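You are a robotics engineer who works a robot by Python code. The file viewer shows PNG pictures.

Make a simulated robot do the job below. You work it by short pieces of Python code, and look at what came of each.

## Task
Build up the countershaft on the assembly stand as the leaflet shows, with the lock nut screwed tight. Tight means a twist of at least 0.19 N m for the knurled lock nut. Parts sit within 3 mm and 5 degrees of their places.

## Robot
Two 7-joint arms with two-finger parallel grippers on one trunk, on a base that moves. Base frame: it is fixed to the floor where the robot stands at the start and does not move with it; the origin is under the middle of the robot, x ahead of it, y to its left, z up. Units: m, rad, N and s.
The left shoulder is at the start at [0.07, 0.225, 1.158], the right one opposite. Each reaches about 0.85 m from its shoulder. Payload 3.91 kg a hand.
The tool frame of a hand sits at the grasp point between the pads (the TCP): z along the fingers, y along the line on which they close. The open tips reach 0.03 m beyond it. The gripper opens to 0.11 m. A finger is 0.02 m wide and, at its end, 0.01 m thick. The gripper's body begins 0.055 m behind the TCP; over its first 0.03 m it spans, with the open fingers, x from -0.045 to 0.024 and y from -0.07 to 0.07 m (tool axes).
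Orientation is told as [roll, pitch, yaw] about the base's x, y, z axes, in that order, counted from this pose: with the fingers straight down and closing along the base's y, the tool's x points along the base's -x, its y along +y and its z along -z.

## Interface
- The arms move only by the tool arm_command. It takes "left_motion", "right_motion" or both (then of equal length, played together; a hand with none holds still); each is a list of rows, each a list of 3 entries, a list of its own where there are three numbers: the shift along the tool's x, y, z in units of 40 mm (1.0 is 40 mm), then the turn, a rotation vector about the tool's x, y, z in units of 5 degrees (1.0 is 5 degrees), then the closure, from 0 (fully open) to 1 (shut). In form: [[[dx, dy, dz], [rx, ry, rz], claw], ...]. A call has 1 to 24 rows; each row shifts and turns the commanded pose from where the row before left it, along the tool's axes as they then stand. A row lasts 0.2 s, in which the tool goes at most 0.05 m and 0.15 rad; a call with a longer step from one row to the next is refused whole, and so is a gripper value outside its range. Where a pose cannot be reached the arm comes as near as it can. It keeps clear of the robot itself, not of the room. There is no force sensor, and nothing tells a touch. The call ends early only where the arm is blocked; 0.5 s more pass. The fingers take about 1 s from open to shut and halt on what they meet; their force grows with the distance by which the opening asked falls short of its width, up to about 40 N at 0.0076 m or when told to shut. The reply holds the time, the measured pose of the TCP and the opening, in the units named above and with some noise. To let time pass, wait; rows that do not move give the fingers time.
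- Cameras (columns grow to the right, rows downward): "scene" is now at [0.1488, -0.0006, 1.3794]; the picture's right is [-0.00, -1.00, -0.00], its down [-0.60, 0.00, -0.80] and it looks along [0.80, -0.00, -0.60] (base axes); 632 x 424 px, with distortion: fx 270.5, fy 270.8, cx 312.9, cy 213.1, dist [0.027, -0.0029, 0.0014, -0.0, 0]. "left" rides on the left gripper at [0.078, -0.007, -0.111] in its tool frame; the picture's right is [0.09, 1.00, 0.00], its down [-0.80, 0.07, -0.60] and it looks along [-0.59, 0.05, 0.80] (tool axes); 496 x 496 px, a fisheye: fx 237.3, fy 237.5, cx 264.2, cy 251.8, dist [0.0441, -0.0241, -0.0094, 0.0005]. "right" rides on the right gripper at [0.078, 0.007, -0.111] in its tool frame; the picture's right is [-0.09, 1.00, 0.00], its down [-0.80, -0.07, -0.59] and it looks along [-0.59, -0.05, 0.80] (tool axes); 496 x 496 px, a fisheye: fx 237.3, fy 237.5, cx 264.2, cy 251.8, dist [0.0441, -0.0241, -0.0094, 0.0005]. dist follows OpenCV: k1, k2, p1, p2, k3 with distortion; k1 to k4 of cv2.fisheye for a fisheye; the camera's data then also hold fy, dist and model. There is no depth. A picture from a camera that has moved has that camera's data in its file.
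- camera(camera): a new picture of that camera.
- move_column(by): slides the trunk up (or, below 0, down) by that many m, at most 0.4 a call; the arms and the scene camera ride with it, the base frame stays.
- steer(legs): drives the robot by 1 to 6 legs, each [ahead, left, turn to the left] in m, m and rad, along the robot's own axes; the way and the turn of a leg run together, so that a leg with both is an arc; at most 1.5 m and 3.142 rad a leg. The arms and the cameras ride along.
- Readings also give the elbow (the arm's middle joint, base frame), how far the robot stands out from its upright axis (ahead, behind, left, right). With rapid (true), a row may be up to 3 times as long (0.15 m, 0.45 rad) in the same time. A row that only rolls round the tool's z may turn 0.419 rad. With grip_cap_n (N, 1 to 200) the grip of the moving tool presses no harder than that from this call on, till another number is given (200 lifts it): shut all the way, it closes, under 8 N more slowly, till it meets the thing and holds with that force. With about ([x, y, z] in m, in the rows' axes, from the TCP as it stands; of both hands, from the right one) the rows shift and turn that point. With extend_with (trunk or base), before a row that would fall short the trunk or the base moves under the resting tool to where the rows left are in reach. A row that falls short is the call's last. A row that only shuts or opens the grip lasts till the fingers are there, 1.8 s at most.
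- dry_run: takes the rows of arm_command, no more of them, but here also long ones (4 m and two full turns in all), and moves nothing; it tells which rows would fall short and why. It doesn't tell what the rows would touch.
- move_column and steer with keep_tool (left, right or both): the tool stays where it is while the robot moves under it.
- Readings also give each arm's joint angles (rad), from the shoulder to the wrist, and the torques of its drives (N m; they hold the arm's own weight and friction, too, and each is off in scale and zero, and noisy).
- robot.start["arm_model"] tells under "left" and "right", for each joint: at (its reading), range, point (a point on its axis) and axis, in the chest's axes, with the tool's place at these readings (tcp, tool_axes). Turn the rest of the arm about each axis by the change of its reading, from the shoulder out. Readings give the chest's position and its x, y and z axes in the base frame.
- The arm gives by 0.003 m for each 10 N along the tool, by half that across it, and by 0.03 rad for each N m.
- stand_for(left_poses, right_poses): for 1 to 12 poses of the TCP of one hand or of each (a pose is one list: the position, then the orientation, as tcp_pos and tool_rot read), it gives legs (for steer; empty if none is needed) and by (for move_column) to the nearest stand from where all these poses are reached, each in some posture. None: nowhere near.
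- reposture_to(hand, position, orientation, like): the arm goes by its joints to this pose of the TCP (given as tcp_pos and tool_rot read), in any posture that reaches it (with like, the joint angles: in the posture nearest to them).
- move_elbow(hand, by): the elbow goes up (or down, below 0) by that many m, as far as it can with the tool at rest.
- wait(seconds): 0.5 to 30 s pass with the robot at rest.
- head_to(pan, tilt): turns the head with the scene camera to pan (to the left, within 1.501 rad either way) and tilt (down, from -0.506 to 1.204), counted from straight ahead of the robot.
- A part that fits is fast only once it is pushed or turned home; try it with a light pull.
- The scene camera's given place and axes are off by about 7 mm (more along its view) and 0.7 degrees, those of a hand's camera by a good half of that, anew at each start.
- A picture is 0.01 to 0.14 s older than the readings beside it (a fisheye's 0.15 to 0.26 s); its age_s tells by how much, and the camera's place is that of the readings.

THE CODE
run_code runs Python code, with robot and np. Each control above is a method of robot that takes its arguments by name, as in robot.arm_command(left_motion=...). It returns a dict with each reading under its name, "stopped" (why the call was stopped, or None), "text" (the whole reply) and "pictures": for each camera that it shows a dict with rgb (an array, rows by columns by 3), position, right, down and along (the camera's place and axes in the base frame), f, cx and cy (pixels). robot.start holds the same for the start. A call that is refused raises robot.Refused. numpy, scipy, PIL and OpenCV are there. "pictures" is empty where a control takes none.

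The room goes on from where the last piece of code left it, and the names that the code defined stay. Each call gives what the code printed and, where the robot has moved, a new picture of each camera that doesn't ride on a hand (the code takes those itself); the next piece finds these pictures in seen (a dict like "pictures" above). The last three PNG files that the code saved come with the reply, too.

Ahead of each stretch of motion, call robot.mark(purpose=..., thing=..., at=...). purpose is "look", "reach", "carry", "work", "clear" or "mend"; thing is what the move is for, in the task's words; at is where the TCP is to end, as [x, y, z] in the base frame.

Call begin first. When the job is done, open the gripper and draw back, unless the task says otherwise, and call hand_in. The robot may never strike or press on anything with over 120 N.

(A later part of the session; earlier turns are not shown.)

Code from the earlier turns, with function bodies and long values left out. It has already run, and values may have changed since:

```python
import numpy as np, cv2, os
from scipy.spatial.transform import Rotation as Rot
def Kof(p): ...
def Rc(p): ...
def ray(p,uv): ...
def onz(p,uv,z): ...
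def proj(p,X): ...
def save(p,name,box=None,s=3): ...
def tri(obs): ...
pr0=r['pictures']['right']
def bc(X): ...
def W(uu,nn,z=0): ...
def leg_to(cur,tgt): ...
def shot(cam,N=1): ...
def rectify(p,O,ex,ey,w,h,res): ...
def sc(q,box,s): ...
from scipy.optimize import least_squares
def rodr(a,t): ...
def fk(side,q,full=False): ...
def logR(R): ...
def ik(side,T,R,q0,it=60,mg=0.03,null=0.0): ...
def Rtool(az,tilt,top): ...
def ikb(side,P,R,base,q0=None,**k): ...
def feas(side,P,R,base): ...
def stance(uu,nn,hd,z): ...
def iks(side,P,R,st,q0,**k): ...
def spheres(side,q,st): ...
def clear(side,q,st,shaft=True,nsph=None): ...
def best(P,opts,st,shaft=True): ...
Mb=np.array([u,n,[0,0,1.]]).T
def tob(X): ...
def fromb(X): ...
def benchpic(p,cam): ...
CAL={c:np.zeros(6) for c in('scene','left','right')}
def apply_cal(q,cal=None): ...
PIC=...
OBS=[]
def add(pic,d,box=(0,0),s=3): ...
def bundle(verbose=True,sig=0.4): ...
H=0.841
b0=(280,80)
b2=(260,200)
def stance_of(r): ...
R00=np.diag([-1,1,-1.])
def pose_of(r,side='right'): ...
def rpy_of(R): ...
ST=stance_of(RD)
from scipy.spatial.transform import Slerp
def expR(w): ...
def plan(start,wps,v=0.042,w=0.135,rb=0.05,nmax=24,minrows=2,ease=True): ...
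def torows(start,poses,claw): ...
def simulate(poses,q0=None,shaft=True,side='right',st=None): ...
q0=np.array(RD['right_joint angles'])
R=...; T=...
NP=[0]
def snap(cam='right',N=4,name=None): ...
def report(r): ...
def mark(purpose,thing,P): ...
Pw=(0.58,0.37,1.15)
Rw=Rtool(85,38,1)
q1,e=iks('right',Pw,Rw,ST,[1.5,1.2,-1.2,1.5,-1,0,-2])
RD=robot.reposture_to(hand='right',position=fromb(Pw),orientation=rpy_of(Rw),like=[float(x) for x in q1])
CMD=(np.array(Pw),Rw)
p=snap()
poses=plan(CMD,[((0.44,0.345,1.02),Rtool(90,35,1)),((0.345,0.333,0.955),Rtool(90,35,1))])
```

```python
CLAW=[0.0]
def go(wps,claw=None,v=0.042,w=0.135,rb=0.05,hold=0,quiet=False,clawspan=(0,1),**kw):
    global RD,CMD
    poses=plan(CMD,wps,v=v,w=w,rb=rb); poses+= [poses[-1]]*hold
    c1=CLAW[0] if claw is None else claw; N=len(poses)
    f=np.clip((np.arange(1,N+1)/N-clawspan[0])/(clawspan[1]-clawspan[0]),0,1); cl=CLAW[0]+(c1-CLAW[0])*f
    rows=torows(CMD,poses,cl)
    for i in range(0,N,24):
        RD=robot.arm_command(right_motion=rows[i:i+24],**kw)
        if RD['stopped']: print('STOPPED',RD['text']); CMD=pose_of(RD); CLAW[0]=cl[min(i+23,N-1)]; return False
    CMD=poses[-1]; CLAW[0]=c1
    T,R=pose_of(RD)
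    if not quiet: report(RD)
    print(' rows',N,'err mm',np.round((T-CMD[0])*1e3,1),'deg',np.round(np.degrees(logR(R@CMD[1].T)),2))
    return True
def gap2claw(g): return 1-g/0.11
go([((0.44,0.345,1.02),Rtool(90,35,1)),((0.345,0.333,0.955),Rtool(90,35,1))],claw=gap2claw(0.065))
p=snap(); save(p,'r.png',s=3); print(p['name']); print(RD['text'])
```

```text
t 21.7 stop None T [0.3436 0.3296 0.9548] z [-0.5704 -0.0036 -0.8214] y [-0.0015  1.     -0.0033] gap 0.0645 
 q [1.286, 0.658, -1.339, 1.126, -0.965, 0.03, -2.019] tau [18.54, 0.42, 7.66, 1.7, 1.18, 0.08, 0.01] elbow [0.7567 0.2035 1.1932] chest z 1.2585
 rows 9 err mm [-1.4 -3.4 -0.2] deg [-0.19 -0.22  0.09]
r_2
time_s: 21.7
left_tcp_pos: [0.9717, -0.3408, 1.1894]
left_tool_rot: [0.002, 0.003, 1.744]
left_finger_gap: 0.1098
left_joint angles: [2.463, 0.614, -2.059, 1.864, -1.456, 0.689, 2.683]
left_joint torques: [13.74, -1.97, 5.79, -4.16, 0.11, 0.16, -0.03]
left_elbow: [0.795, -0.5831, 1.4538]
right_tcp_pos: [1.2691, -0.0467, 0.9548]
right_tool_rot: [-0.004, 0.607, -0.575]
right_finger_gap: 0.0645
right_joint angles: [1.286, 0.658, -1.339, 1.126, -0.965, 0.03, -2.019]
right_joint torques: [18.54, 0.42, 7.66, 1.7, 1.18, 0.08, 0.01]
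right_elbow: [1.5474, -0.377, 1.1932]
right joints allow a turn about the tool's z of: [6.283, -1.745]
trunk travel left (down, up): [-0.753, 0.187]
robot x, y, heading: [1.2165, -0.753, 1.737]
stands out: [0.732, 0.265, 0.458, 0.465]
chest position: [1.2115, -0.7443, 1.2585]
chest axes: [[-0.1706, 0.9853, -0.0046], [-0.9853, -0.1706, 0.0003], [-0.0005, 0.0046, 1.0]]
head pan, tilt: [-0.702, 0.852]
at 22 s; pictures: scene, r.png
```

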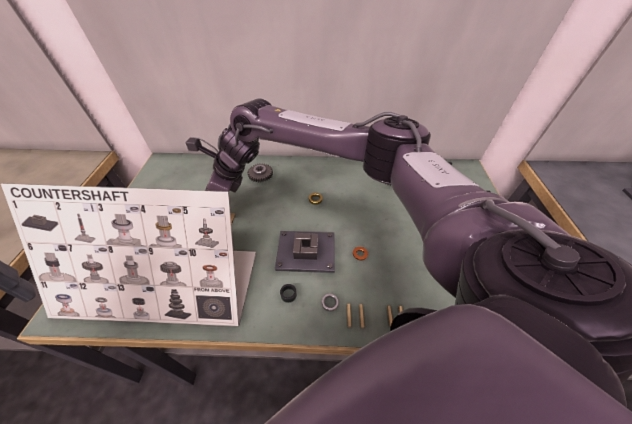

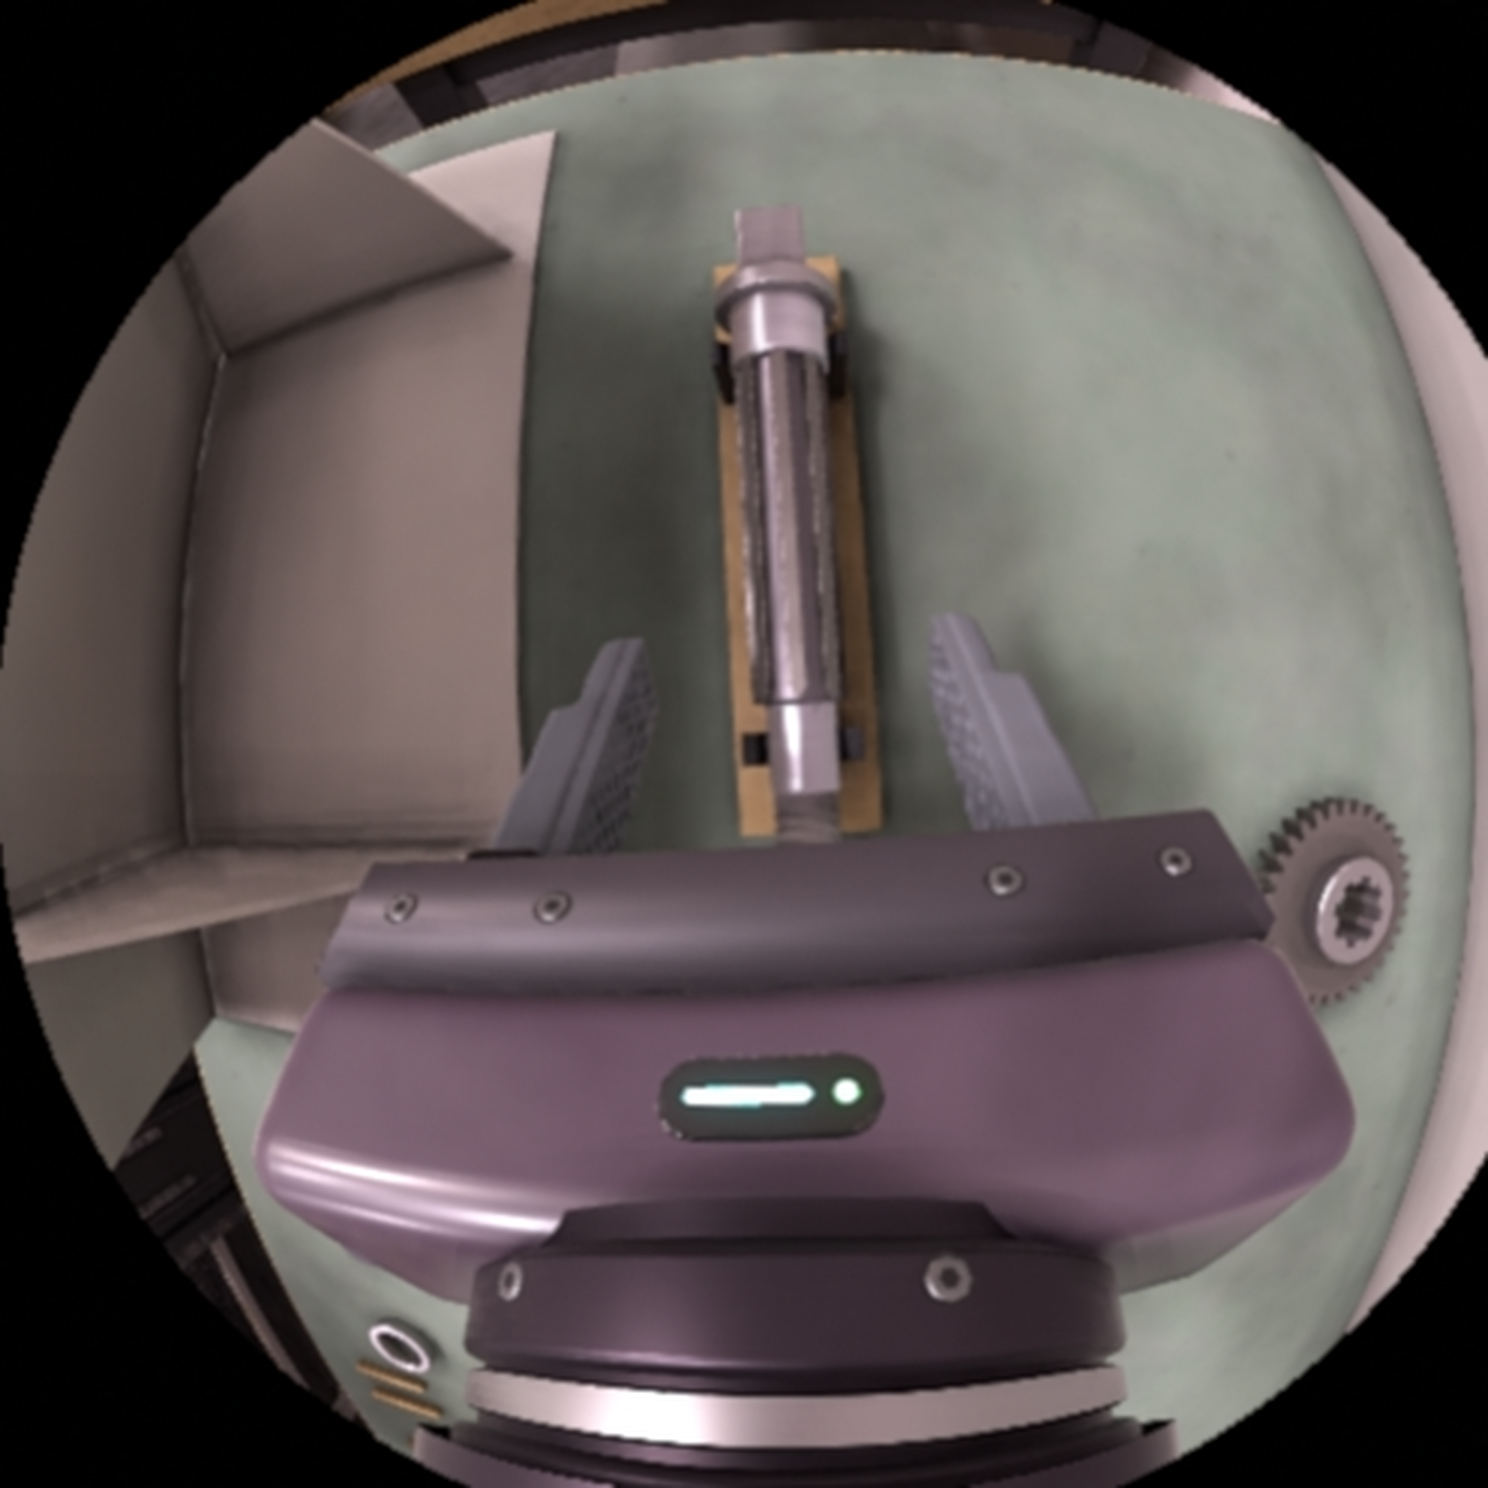

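```python
save(PIC['r_2'],'a.png',(210,55,320,185),12)
save(PIC['r_2'],'b.png',(195,180,335,295),12)
save(PIC['r_1'],'c.png',(195,55,265,170),13)
```

```text
at 22 s; pictures: a.png, b.png, c.png
```

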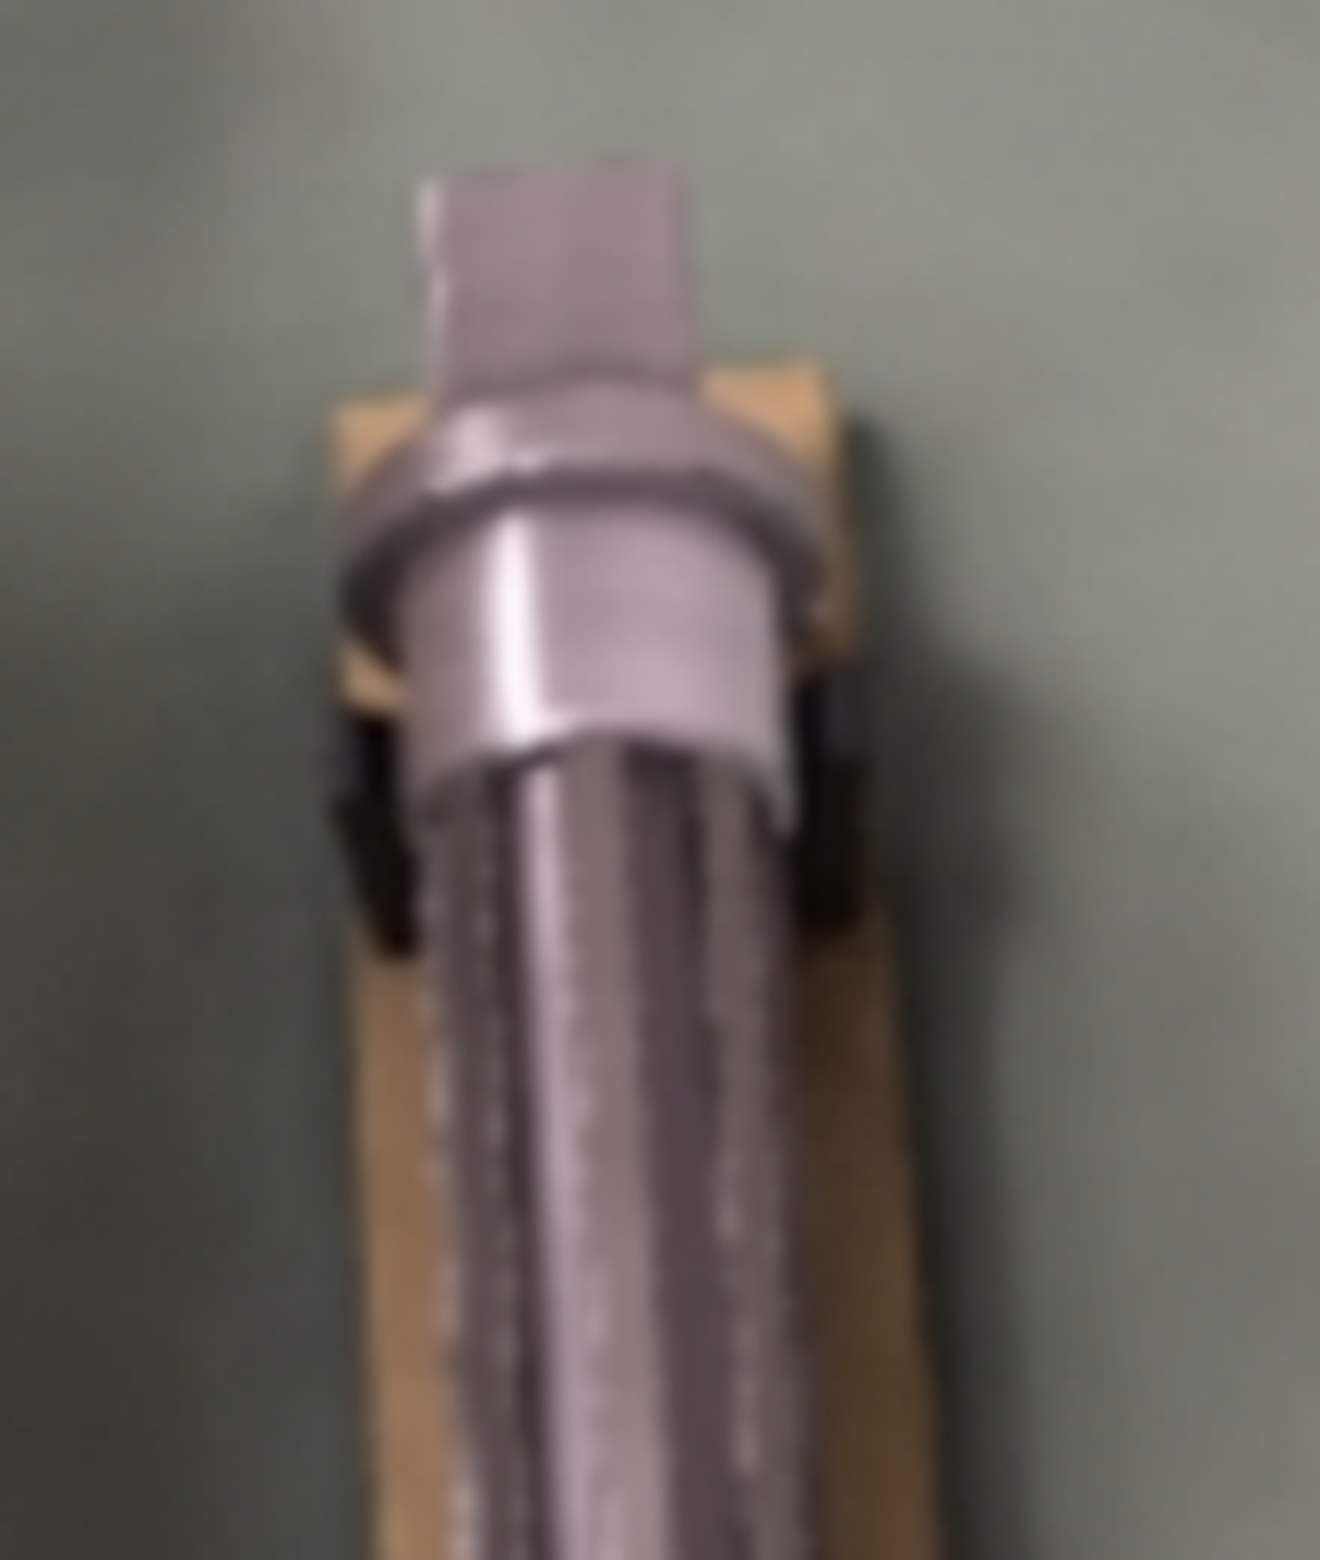

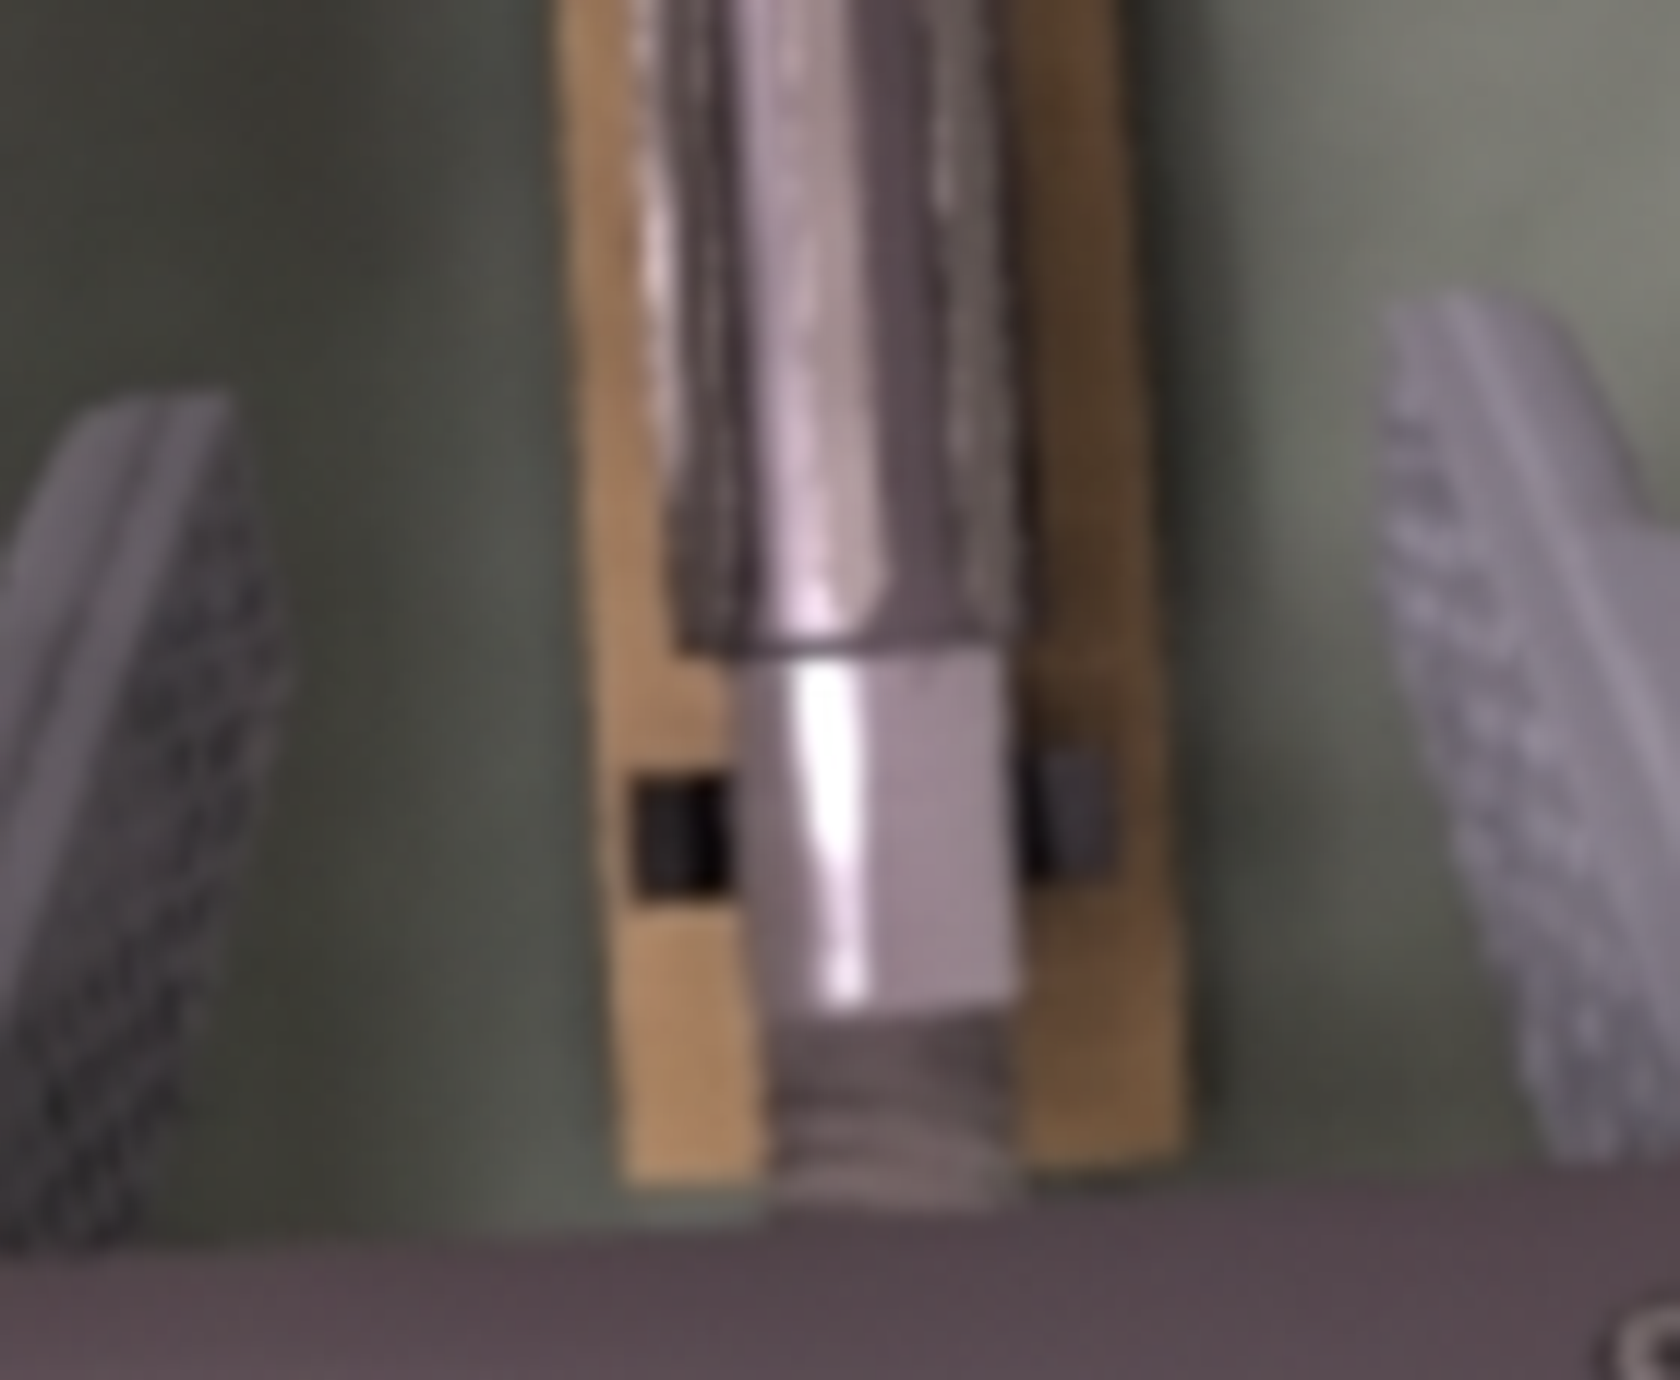

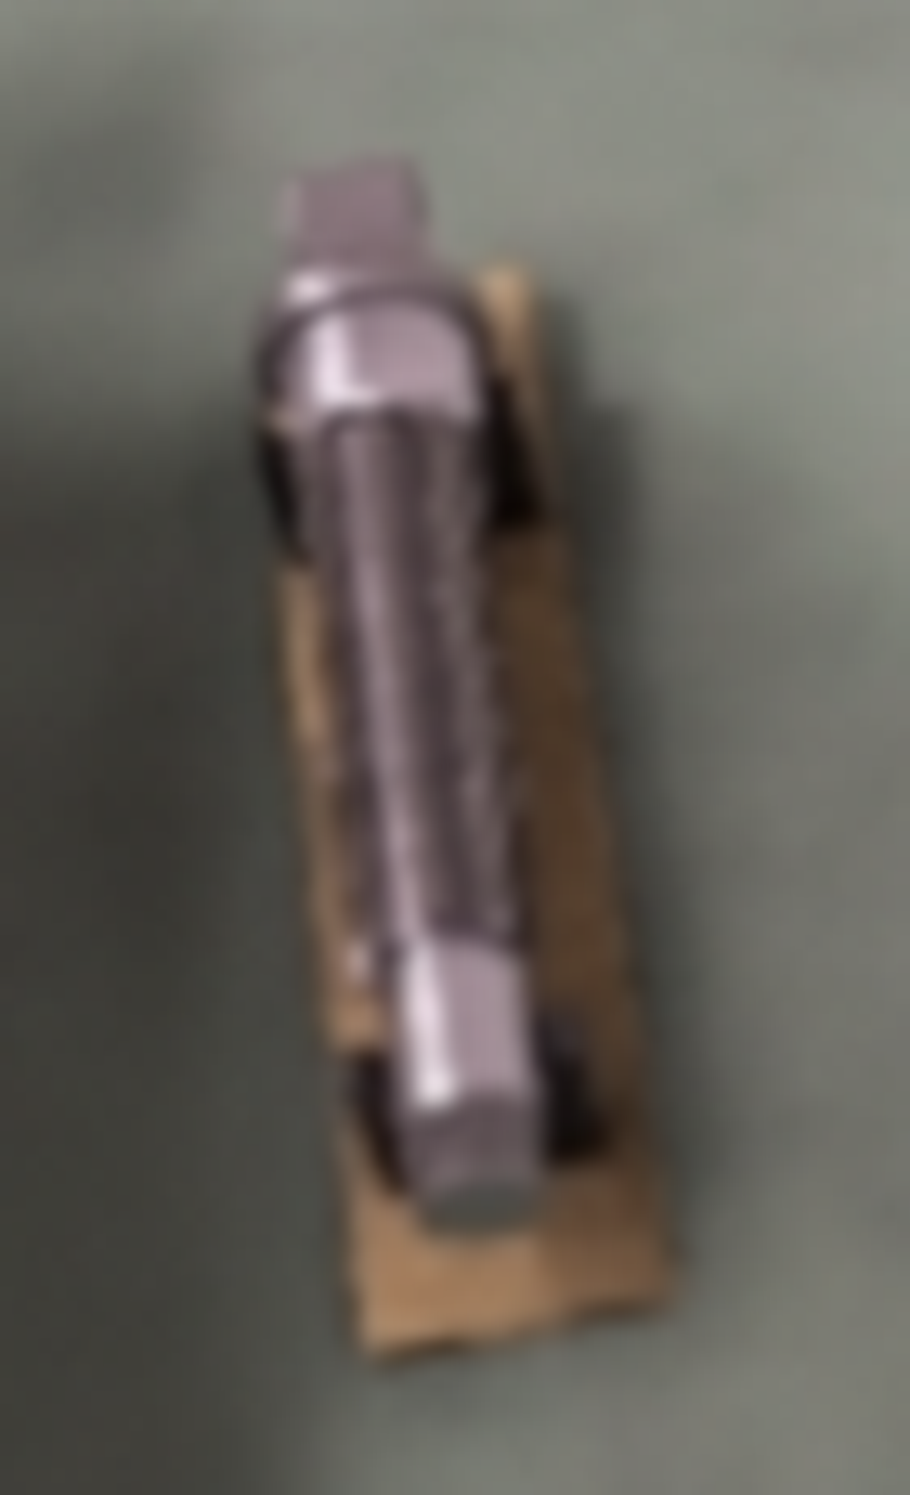

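```python
add('r_2',dict(sqA=(422,180),sqB=(686,158),crFL=(335,408),crBL=(826,366),seatTop=(600,732),colTop=(590,468)),(210,55),12)
add('r_2',dict(crFR=(622,1190),crBR=(1188,1148),splTop=(866,648),thrTop=(892,1008)),(195,180),12)
add('r_1',dict(sqA=(285,178),sqB=(412,158),crBL=(522,262),crFR=(367,1358),crBR=(678,1298),seatTop=(378,410),colTop=(362,290),splTop=(455,936),thrTop=(470,1094)),(195,55),13)
add('r2',dict(crFR=(362,218),crBR=(195,382),crFL=(1025,738)),b2,12)
add('p0',dict(crFL=(185,775)),b0,8)
add('r_1',dict(foot=(566,624),footL=(554,180),TR=(218,503),brass=(910,807),scr_bl=(651,714),midhub=(1033,478),BR=(338,675)))
add('r_2',dict(footL=(556,130),midhub=(1355,909),sspacer=(399,1348)))
FX=bundle()
def totool(p,X): T,R=p['tool']; return (np.array(X)-T)@R
p=PIC['r_2']
zc=FX['splTop'][2]-0.0105
for nm,a,b,box in [('seat',(400,650),(785,640),(210,55)),('spl',(418,900),(812,880),(210,55)),('collar',(340,590),(832,560),(210,55)),('spl2',(660,430),(1030,430),(195,180)),('upper',(738,820),(1012,810),(195,180)),('thr',(765,1100),(1018,1090),(195,180))]:
    X=onz(p,[sc(a,box,12),sc(b,box,12)],zc); print(nm,X.mean(0),np.linalg.norm(X[0]-X[1]))
print('end',onz(PIC['r_1'],[sc((482,1208),(195,55),13)],zc))
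# finger tips in the tool frame
for nm,q,y in [('L',(232,390),-1),('L2',(295,670),-1),('R',(1387,305),1),('R2',(1378,590),1)]:
    d=ray(p,sc(q,(195,180),12))[0]@p['tool'][1]; o=totool(p,p['position']); print(nm,o+d*(y*0.0645/2-o[1])/d[1],o+d*(0.03-o[2])/d[2])
print(o)
```

```text
scene [-0.0045  0.0003  0.0047 -0.0031  0.0007  0.0171] [0.0012 0.0016 0.0013 0.0021 0.0014 0.001 ]
left [ 0.0012  0.006  -0.0008  0.0012 -0.0014 -0.0015] [0.0018 0.0015 0.0015 0.003  0.0032 0.0021]
right [ 0.0014  0.0011 -0.0003  0.0051  0.0067  0.0013] [0.0007 0.0008 0.0013 0.0014 0.0015 0.0012]
BL [0.0381 0.043  0.8523] [0.001  0.0008 0.0015] [('p1', [0.2, -0.0]), ('l1', [0.2, -0.4]), ('p2', [0.1, -0.1]), ('l2', [0.0, 0.5]), ('p0', [0.1, 0.2])]
BR [0.4569 0.0339 0.8491] [0.0006 0.0006 0.0016] [('p1', [-0.0, -0.3]), ('l1', [0.1, -0.3]), ('r1', [0.0, 0.5]), ('p2', [0.0, -0.2]), ('r2', [-0.4, -0.5]), ('l2', [0.2, -0.2]), ('p0', [-0.0, 0.4]), ('r_1', [-1.3, -0.4])]
TR [0.4611 0.184  1.1102] [0.0006 0.0006 0.0013] [('p1', [0.1, 0.1]), ('l1', [0.6, -0.2]), ('r1', [-0.1, 0.2]), ('p2', [-0.7, -0.8]), ('r2', [0.7, -1.4]), ('l2', [-0.2, 0.4]), ('p0', [-0.9, -1.4]), ('r_1', [0.3, 0.4])]
bighub [0.8776 0.5456 0.8628] [0.0023 0.0038 0.0041] [('p2', [-0.0, 0.0]), ('p1', [-0.1, -0.0]), ('r2', [-0.1, -0.1])]
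brass [0.6147 0.4243 0.8485] [0.0006 0.0009 0.0021] [('p1', [0.1, 0.3]), ('r1', [0.1, 0.1]), ('p2', [0.1, 0.1]), ('r2', [-0.1, 0.2]), ('r_1', [-0.1, -0.1])]
brg1 [1.0218 0.3831 0.8475] [0.0029 0.0027 0.0039] [('p1', [-0.3, -0.0]), ('r1', [-0.1, 0.1]), ('p2', [0.2, -0.1]), ('r2', [0.1, -0.2])]
brg2 [1.1165 0.2607 0.8443] [0.0099 0.0055 0.0088] [('p1', [0.0, -0.0]), ('r1', [0.1, -0.0])]
bspacer [0.5599 0.1095 0.8533] [0.0007 0.0009 0.0023] [('p1', [-0.2, -0.3]), ('r1', [-0.1, 0.3]), ('p2', [0.2, -0.0]), ('r2', [0.3, -1.3]), ('l2', [0.4, 0.0])]
colTop [0.2098 0.3358 0.9059] [0.0047 0.0007 0.006 ] [('r_2', [-0.1, 0.1]), ('r_1', [0.3, -0.2])]
copper [0.7384 0.2283 0.8451] [0.001  0.0011 0.0024] [('p1', [-0.2, -0.1]), ('r1', [-0.1, 0.0]), ('l1', [0.1, 0.1]), ('p2', [-0.1, 0.1]), ('r2', [-0.1, -0.3])]
corner [-0.0057  0.0023  0.8432] [0.0013 0.0009 0.0018] [('l1', [-0.1, -0.1]), ('r1', [-0.1, 0.4]), ('p2', [-0.0, 0.2]), ('r2', [0.4, 0.3]), ('l2', [-0.7, 0.2]), ('p0', [0.4, 0.5])]
cornerR [ 1.2032 -0.009   0.8292] [0.0074 0.0017 0.0057] [('r1', [0.1, 0.1]), ('p0', [0.2, -0.0])]
crBL [0.1633 0.358  0.8572] [0.005  0.0007 0.0061] [('r_2', [0.1, -0.0]), ('r_1', [-0.1, 0.1])]
crBR [0.3769 0.3562 0.8487] [0.0006 0.0005 0.0018] [('r_2', [-0.1, 0.0]), ('r_1', [0.1, -0.0]), ('r2', [0.0, -0.0])]
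crFL [0.1558 0.31   0.8477] [0.0012 0.0007 0.0018] [('r_2', [-0.0, 0.1]), ('r2', [0.1, 0.1]), ('p0', [-0.3, -0.1])]
crFR [0.377  0.3074 0.849 ] [0.0006 0.0006 0.0018] [('r_2', [-0.2, -0.1]), ('r_1', [0.1, 0.1]), ('r2', [-1.3, 0.2])]
foot [0.4619 0.2249 0.8457] [0.0007 0.0006 0.0019] [('r1', [-0.0, 0.0]), ('p2', [-0.3, -0.2]), ('r2', [0.1, -0.3]), ('r_1', [0.1, 0.1])]
footL [0.0249 0.2292 0.8322] [0.0165 0.0054 0.0133] [('r_1', [-0.0, -0.0]), ('r_2', [0.0, 0.0])]
midhub [0.4237 0.5391 0.8678] [0.0007 0.0011 0.0017] [('p2', [-0.1, -0.0]), ('p1', [0.7, 0.2]), ('r2', [0.7, -0.3]), ('r_1', [0.3, -0.1]), ('r_2', [0.1, 0.0])]
nut [1.0151 0.2723 0.8474] [0.0038 0.0022 0.0044] [('p1', [-0.1, 0.1]), ('r1', [-0.0, 0.3]), ('r2', [-0.0, -0.2])]
scr_bl [0.5322 0.2769 0.8588] [0.0006 0.0006 0.0019] [('p1', [0.3, 0.4]), ('r1', [0.2, -0.2]), ('p2', [0.0, -0.4]), ('r2', [-0.5, -0.0]), ('r_1', [-0.0, -0.3])]
scr_br [0.6586 0.2756 0.8572] [0.0008 0.0014 0.0028] [('p1', [0.2, 0.2]), ('r1', [-0.1, -0.0]), ('p2', [0.0, -0.1]), ('r2', [0.1, 0.3])]
scr_fl [0.531  0.1798 0.8636] [0.0008 0.0013 0.0029] [('p1', [0.8, 0.1]), ('r1', [0.0, -0.2]), ('p2', [-0.7, 0.1]), ('r2', [-0.3, 0.4])]
scr_fr [0.657  0.1794 0.8594] [0.0008 0.0011 0.0027] [('p1', [0.6, -0.0]), ('r1', [-0.1, 0.2]), ('p2', [-0.2, 0.5]), ('r2', [0.0, 0.4])]
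seatTop [0.2262 0.3346 0.8933] [0.0032 0.0007 0.0049] [('r_2', [-0.1, 0.1]), ('r_1', [0.4, -0.2])]
splTop [0.3351 0.3335 0.8967] [0.0007 0.0006 0.0022] [('r_2', [0.2, -0.0]), ('r_1', [-0.9, 0.1])]
sqA [0.1736 0.3243 0.9013] [0.0082 0.0011 0.0087] [('r_2', [-0.0, 0.0]), ('r_1', [0.0, -0.0])]
sqB [0.1707 0.3455 0.8977] [0.0073 0.0007 0.0078] [('r_2', [-0.1, 0.1]), ('r_1', [0.2, -0.3])]
sspacer [0.657  0.0908 0.8527] [0.0007 0.0006 0.0016] [('p1', [-0.4, -0.2]), ('r1', [-0.1, -0.4]), ('l1', [-0.4, -0.3]), ('p2', [0.0, 0.3]), ('r2', [0.0, -0.1]), ('l2', [-0.2, 0.4]), ('r_2', [0.2, -0.0])]
thrTop [0.3599 0.3334 0.8929] [0.0006 0.0006 0.0019] [('r_2', [0.1, -0.0]), ('r_1', [-0.2, 0.1])]
washer [0.9597 0.1573 0.8446] [0.0025 0.0013 0.0033] [('p1', [0.0, 0.0]), ('r1', [-0.1, 0.1]), ('r2', [0.1, 0.1])]
seat [0.2132 0.3345 0.8862] 0.030674397788386796
spl [0.2363 0.3347 0.8862] 0.030416776181635005
collar [0.206  0.3344 0.8862] 0.03966311748868032
spl2 [0.3187 0.3326 0.8862] 0.026658353241484245
upper [0.3465 0.3328 0.8862] 0.019663443694062678
thr [0.3666 0.3326 0.8862] 0.018230267793073594
end [0.375  0.3325 0.8862]
L [ 0.003  -0.0323  0.0408] [ 0.0081 -0.0293  0.03  ]
L2 [-0.0174 -0.0323  0.0413] [-0.0105 -0.0292  0.03  ]
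R [0.0155 0.0323 0.0136] [0.0077 0.0352 0.03  ]
R2 [-0.0015  0.0323  0.0148] [-0.0107  0.035   0.03  ]
[ 0.0757  0.0096 -0.1122]
at 22 s; pictures: none, as the robot has not moved
```

```python
def chk(p,tool):
    T,R=tool; print((p['pos0']-T)@R, logR(R.T@p['R0']))
chk(PIC['r_1'],PIC['r_1']['tool']);chk(PIC['r_2'],PIC['r_2']['tool'])
chk(benchpic(pr0,'right'),pose_of(robot.start))
chk(PIC['r2'],(np.array([0.5484,0.1924,1.2495]),Mb.T@Rot.from_euler('xyz',[0.002,-0.001,1.74]).as_matrix()@R00))
chk(PIC['r1'],(tob([1.2994,-0.3585,1.2503]),Mb.T@Rot.from_euler('xyz',[0.002,-0.001,1.007]).as_matrix()@R00))
a=[robot.camera(camera='right')['pictures']['right'] for i in range(3)]
for q in a: print(q['position'],q['right'],q['age_s'])
save(PIC['r2'],'a.png',(100,180,440,330),5)
```

```text
[ 0.0781  0.0082 -0.1104] [-0.486  -0.5246  1.5975]
[ 0.0765  0.0083 -0.1113] [-0.4811 -0.5258  1.5966]
[ 0.0779  0.0058 -0.1112] [-0.4831 -0.5261  1.599 ]
[ 0.0763  0.0066 -0.111 ] [-0.481  -0.5237  1.5959]
[ 0.0777  0.0065 -0.109 ] [-0.4818 -0.5249  1.5978]
[ 1.2744 -0.0397  1.0898] [ 0.6001  0.7982 -0.0535] 0.17
[ 1.2744 -0.0397  1.0898] [ 0.6001  0.7982 -0.0535] 0.17
[ 1.2744 -0.0397  1.0898] [ 0.6001  0.7982 -0.0535] 0.17
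at 22 s; pictures: a.png
```

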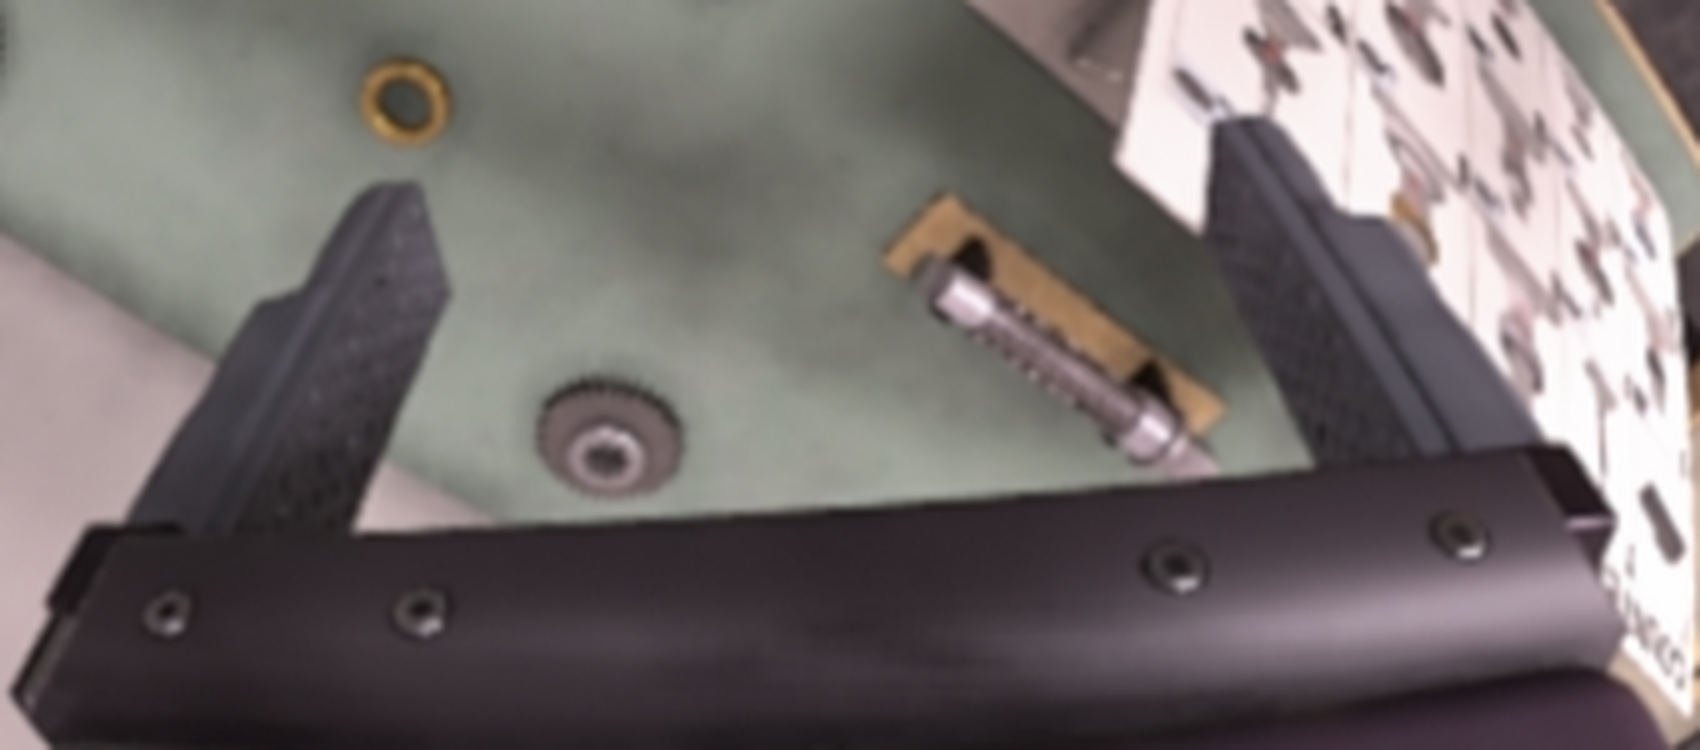

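```python
OFF=np.array([0.0776,0.0070,-0.1109]); RCT=expR([-0.4826,-0.5250,1.5974])
def tool_of(p): R=p['R0']@RCT.T; return p['pos0']-R@OFF,R
for k,p in PIC.items():
    if p['cam']=='right': p['tool']=tool_of(p)
FING=[(sc((232,390),(195,180),12),(1,-0.0645/2)),(sc((295,670),(195,180),12),(-1,-0.0645/2)),(sc((1387,305),(195,180),12),(1,0.0645/2)),(sc((1378,590),(195,180),12),(-1,0.0645/2)),
(sc((417,181),(100,180),5),(1,-0.055)),(sc((452,293),(100,180),5),(-1,-0.055)),(sc((1213,121),(100,180),5),(1,0.055)),(sc((1203,240),(100,180),5),(-1,0.055))]
TOOLPIC=dict(PIC['r_2']); TOOLPIC['pos0']=OFF; TOOLPIC['R0']=RCT
def bundle(verbose=True,sig=0.4,show=None):
    names=sorted({k for _,k,_ in OBS if sum(1 for o in OBS if o[1]==k)>1})
    X0=[tri([(PIC[p],uv) for p,k,uv in OBS if k==nm])[0] for nm in names]
    cams=list(CAL); pri={'scene':[.007,.007,.012,.012,.012,.012],'left':[.004,.004,.006,.007,.007,.007],'right':[.004,.004,.006,.007,.007,.007]}
    bypic={p:[(names.index(k),uv) for pp,k,uv in OBS if pp==p and k in names] for p in PIC}
    FP=np.array([[a*0.0094,y,0.0298] for _,(a,y) in FING]); FU=np.array([a for a,_ in FING])
    def f(x):
        cal={c:x[6*i:6*i+6] for i,c in enumerate(cams)}; X=x[18:].reshape(-1,3); r=[]
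        for p,l in bypic.items():
            if not l: continue
            q=apply_cal(dict(PIC[p]),cal); r.append(((proj(q,X[[i for i,_ in l]]).reshape(-1,2)-np.array([v for _,v in l]))/sig).ravel())
        r.append(((proj(apply_cal(dict(TOOLPIC),cal),FP)-FU)/0.9).ravel())
        for c in cams: r.append(cal[c]/pri[c])
        return np.concatenate(r)
    s=least_squares(f,np.r_[np.concatenate([CAL[c] for c in cams]),np.ravel(X0)],loss='soft_l1',x_scale=0.01)
    for i,c in enumerate(cams): CAL[c]=s.x[6*i:6*i+6].copy()
    for p in PIC: apply_cal(PIC[p])
    apply_cal(TOOLPIC)
    X=dict(zip(names,s.x[18:].reshape(-1,3))); sd=np.sqrt(np.diag(np.linalg.inv(s.jac.T@s.jac)))
    if verbose:
        for i,c in enumerate(cams): print(c,CAL[c],sd[6*i:6*i+6])
        print('fingers',np.round(proj(TOOLPIC,FP)-FU,1).tolist())
        for i,k in enumerate(names):
            if show is None or k in show: print(k,X[k],sd[18+3*i:21+3*i],[(p,np.round(proj(PIC[p],X[k])-uv,1).tolist()) for p,kk,uv in OBS if kk==k])
    return X
FX=bundle(show=['splTop','thrTop','crFR','crBR','copper','crFL','midhub'])
p=PIC['r_2'];zc=FX['thrTop'][2]-0.0095
for nm,a,b,box in [('seat',(400,650),(785,640),(210,55)),('spl',(418,900),(812,880),(210,55)),('collar',(340,590),(832,560),(210,55)),('spl2',(660,430),(1030,430),(195,180)),('upper',(738,820),(1012,810),(195,180)),('thr',(765,1100),(1018,1090),(195,180))]:
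    X=onz(p,[sc(a,box,12),sc(b,box,12)],zc); print(nm,X.mean(0),np.linalg.norm(X[0]-X[1]))
print(p['tool'])
Rg=Rtool(89.3,35,1); Pg=np.array([0.266,0.333,zc])-0.008*Rg[:,2]
poses=plan(p['tool'],[(Pg+[0.012,0,0.03],Rg),(Pg,Rg)]); print(simulate(poses,shaft=False))
print(robot.dry_run(right_motion=torows(p['tool'],poses,0.45))['text'])
```

```text
scene [-0.0026  0.0003  0.0034 -0.0021 -0.0011  0.0173] [0.0011 0.0015 0.001  0.002  0.0012 0.001 ]
left [ 0.0009  0.0054 -0.0028 -0.0005 -0.0006 -0.0022] [0.0018 0.0015 0.0012 0.0029 0.0032 0.0022]
right [-0.0007  0.0012 -0.0021  0.0044  0.01    0.0004] [0.0004 0.0003 0.0008 0.0009 0.001  0.0012]
fingers [[-0.1, 0.4], [-0.3, 0.3], [-0.8, -0.1], [-0.5, 0.2], [-0.4, 0.0], [-0.9, 0.1], [-0.2, -0.6], [-0.4, -0.6]]
copper [0.7393 0.2287 0.8455] [0.0009 0.001  0.0022] [('p1', [-0.2, -0.1]), ('r1', [-0.1, 0.1]), ('l1', [0.2, 0.2]), ('p2', [-0.1, 0.1]), ('r2', [0.0, -0.4])]
crBR [0.3771 0.3552 0.8501] [0.0004 0.0004 0.0015] [('r_2', [0.1, 0.1]), ('r_1', [0.0, -0.1]), ('r2', [0.3, -0.2])]
crFL [0.156  0.3087 0.8495] [0.0012 0.0005 0.0015] [('r_2', [0.1, 0.1]), ('r2', [0.2, 0.0]), ('p0', [-0.0, -0.1])]
crFR [0.3773 0.3064 0.8505] [0.0004 0.0004 0.0014] [('r_2', [-0.1, -0.1]), ('r_1', [-0.1, 0.0]), ('r2', [-1.0, 0.1])]
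midhub [0.4238 0.5384 0.8698] [0.0005 0.001  0.0013] [('p2', [-0.2, 0.0]), ('p1', [0.7, 0.2]), ('r2', [0.7, -0.3]), ('r_1', [0.3, -0.1]), ('r_2', [0.1, 0.0])]
splTop [0.3351 0.3322 0.8978] [0.0004 0.0004 0.0019] [('r_2', [0.2, -0.0]), ('r_1', [-1.1, 0.1])]
thrTop [0.36   0.3321 0.894 ] [0.0004 0.0004 0.0016] [('r_2', [0.1, -0.0]), ('r_1', [-0.4, 0.1])]
seat [0.2111 0.3329 0.8845] 0.031185227289497023
spl [0.2346 0.3332 0.8845] 0.030929649529182885
collar [0.2038 0.3328 0.8845] 0.040325680537773516
spl2 [0.3183 0.3312 0.8845] 0.027117081076426304
upper [0.3466 0.3314 0.8845] 0.020005089172704726
thr [0.3671 0.3312 0.8845] 0.018548708033697764
(array([0.3447, 0.3308, 0.9545]), array([[-0.8211, -0.0028, -0.5708],
       [ 0.0002,  1.    , -0.0052],
       [ 0.5708, -0.0044, -0.8211]]))
[[ 0.      0.0892  9.      0.2053  1.293   0.5847 -1.362   1.0238 -0.944   0.0462 -2.0384]
 [ 0.      0.0675  9.      0.1889  1.3011  0.4546 -1.3977  0.847  -0.9059  0.0741 -2.069 ]
 [ 0.      0.0439  9.      0.1656  1.297   0.3214 -1.4421  0.6444 -0.8594  0.1305 -2.1103]
 [ 0.      0.0287  9.      0.1497  1.2877  0.2552 -1.475   0.5345 -0.8293  0.1758 -2.1307]]
every row is in reach
at 22 s; pictures: scene
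```

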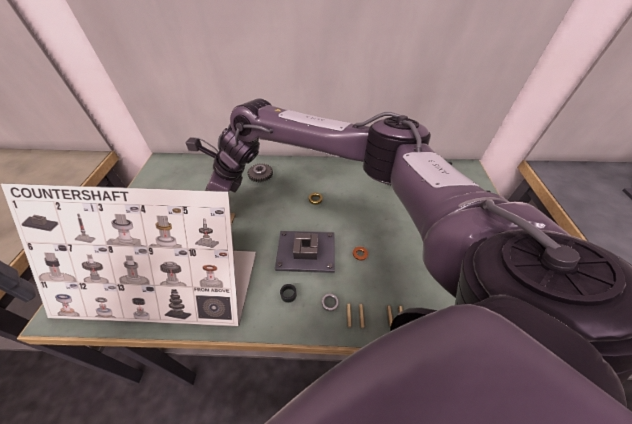

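```python
def meas(N=3):
    p=snap('right',N); p['tool']=tool_of(p); T,R=p['tool']
    print(p['name'],'true T',T,'vs cmd mm',np.round((T-CMD[0])*1e3,1),'deg',np.round(np.degrees(logR(R@CMD[1].T)),2)); return p
CMD=PIC['r_2']['tool']
Pg=np.array([0.266,0.3324,0.8845])-0.008*Rg[:,2]
go([(Pg+[0.012,0,0.03],Rg),(Pg,Rg)],claw=gap2claw(0.05),v=0.03)
p=meas(); save(p,'r.png',s=3)
```

```text
t 23.9 stop None T [0.2711 0.3342 0.8918] z [-0.5753  0.0085 -0.8179] y [0.0147 0.9999 0.    ] gap 0.0498 
 q [1.279, 0.284, -1.442, 0.581, -0.836, 0.143, -2.135] tau [21.75, 0.59, 5.06, 2.01, 0.96, 0.02, 0.06] elbow [0.6537 0.1623 1.1778] chest z 1.2585
 rows 5 err mm [0.5 1.9 0.7] deg [ 0.    0.12 -0.14]
r_3 true T [0.2698 0.335  0.8917] vs cmd mm [-0.8  2.7  0.6] deg [-0.04  0.16 -0.24]
at 24 s; pictures: scene, r.png
```

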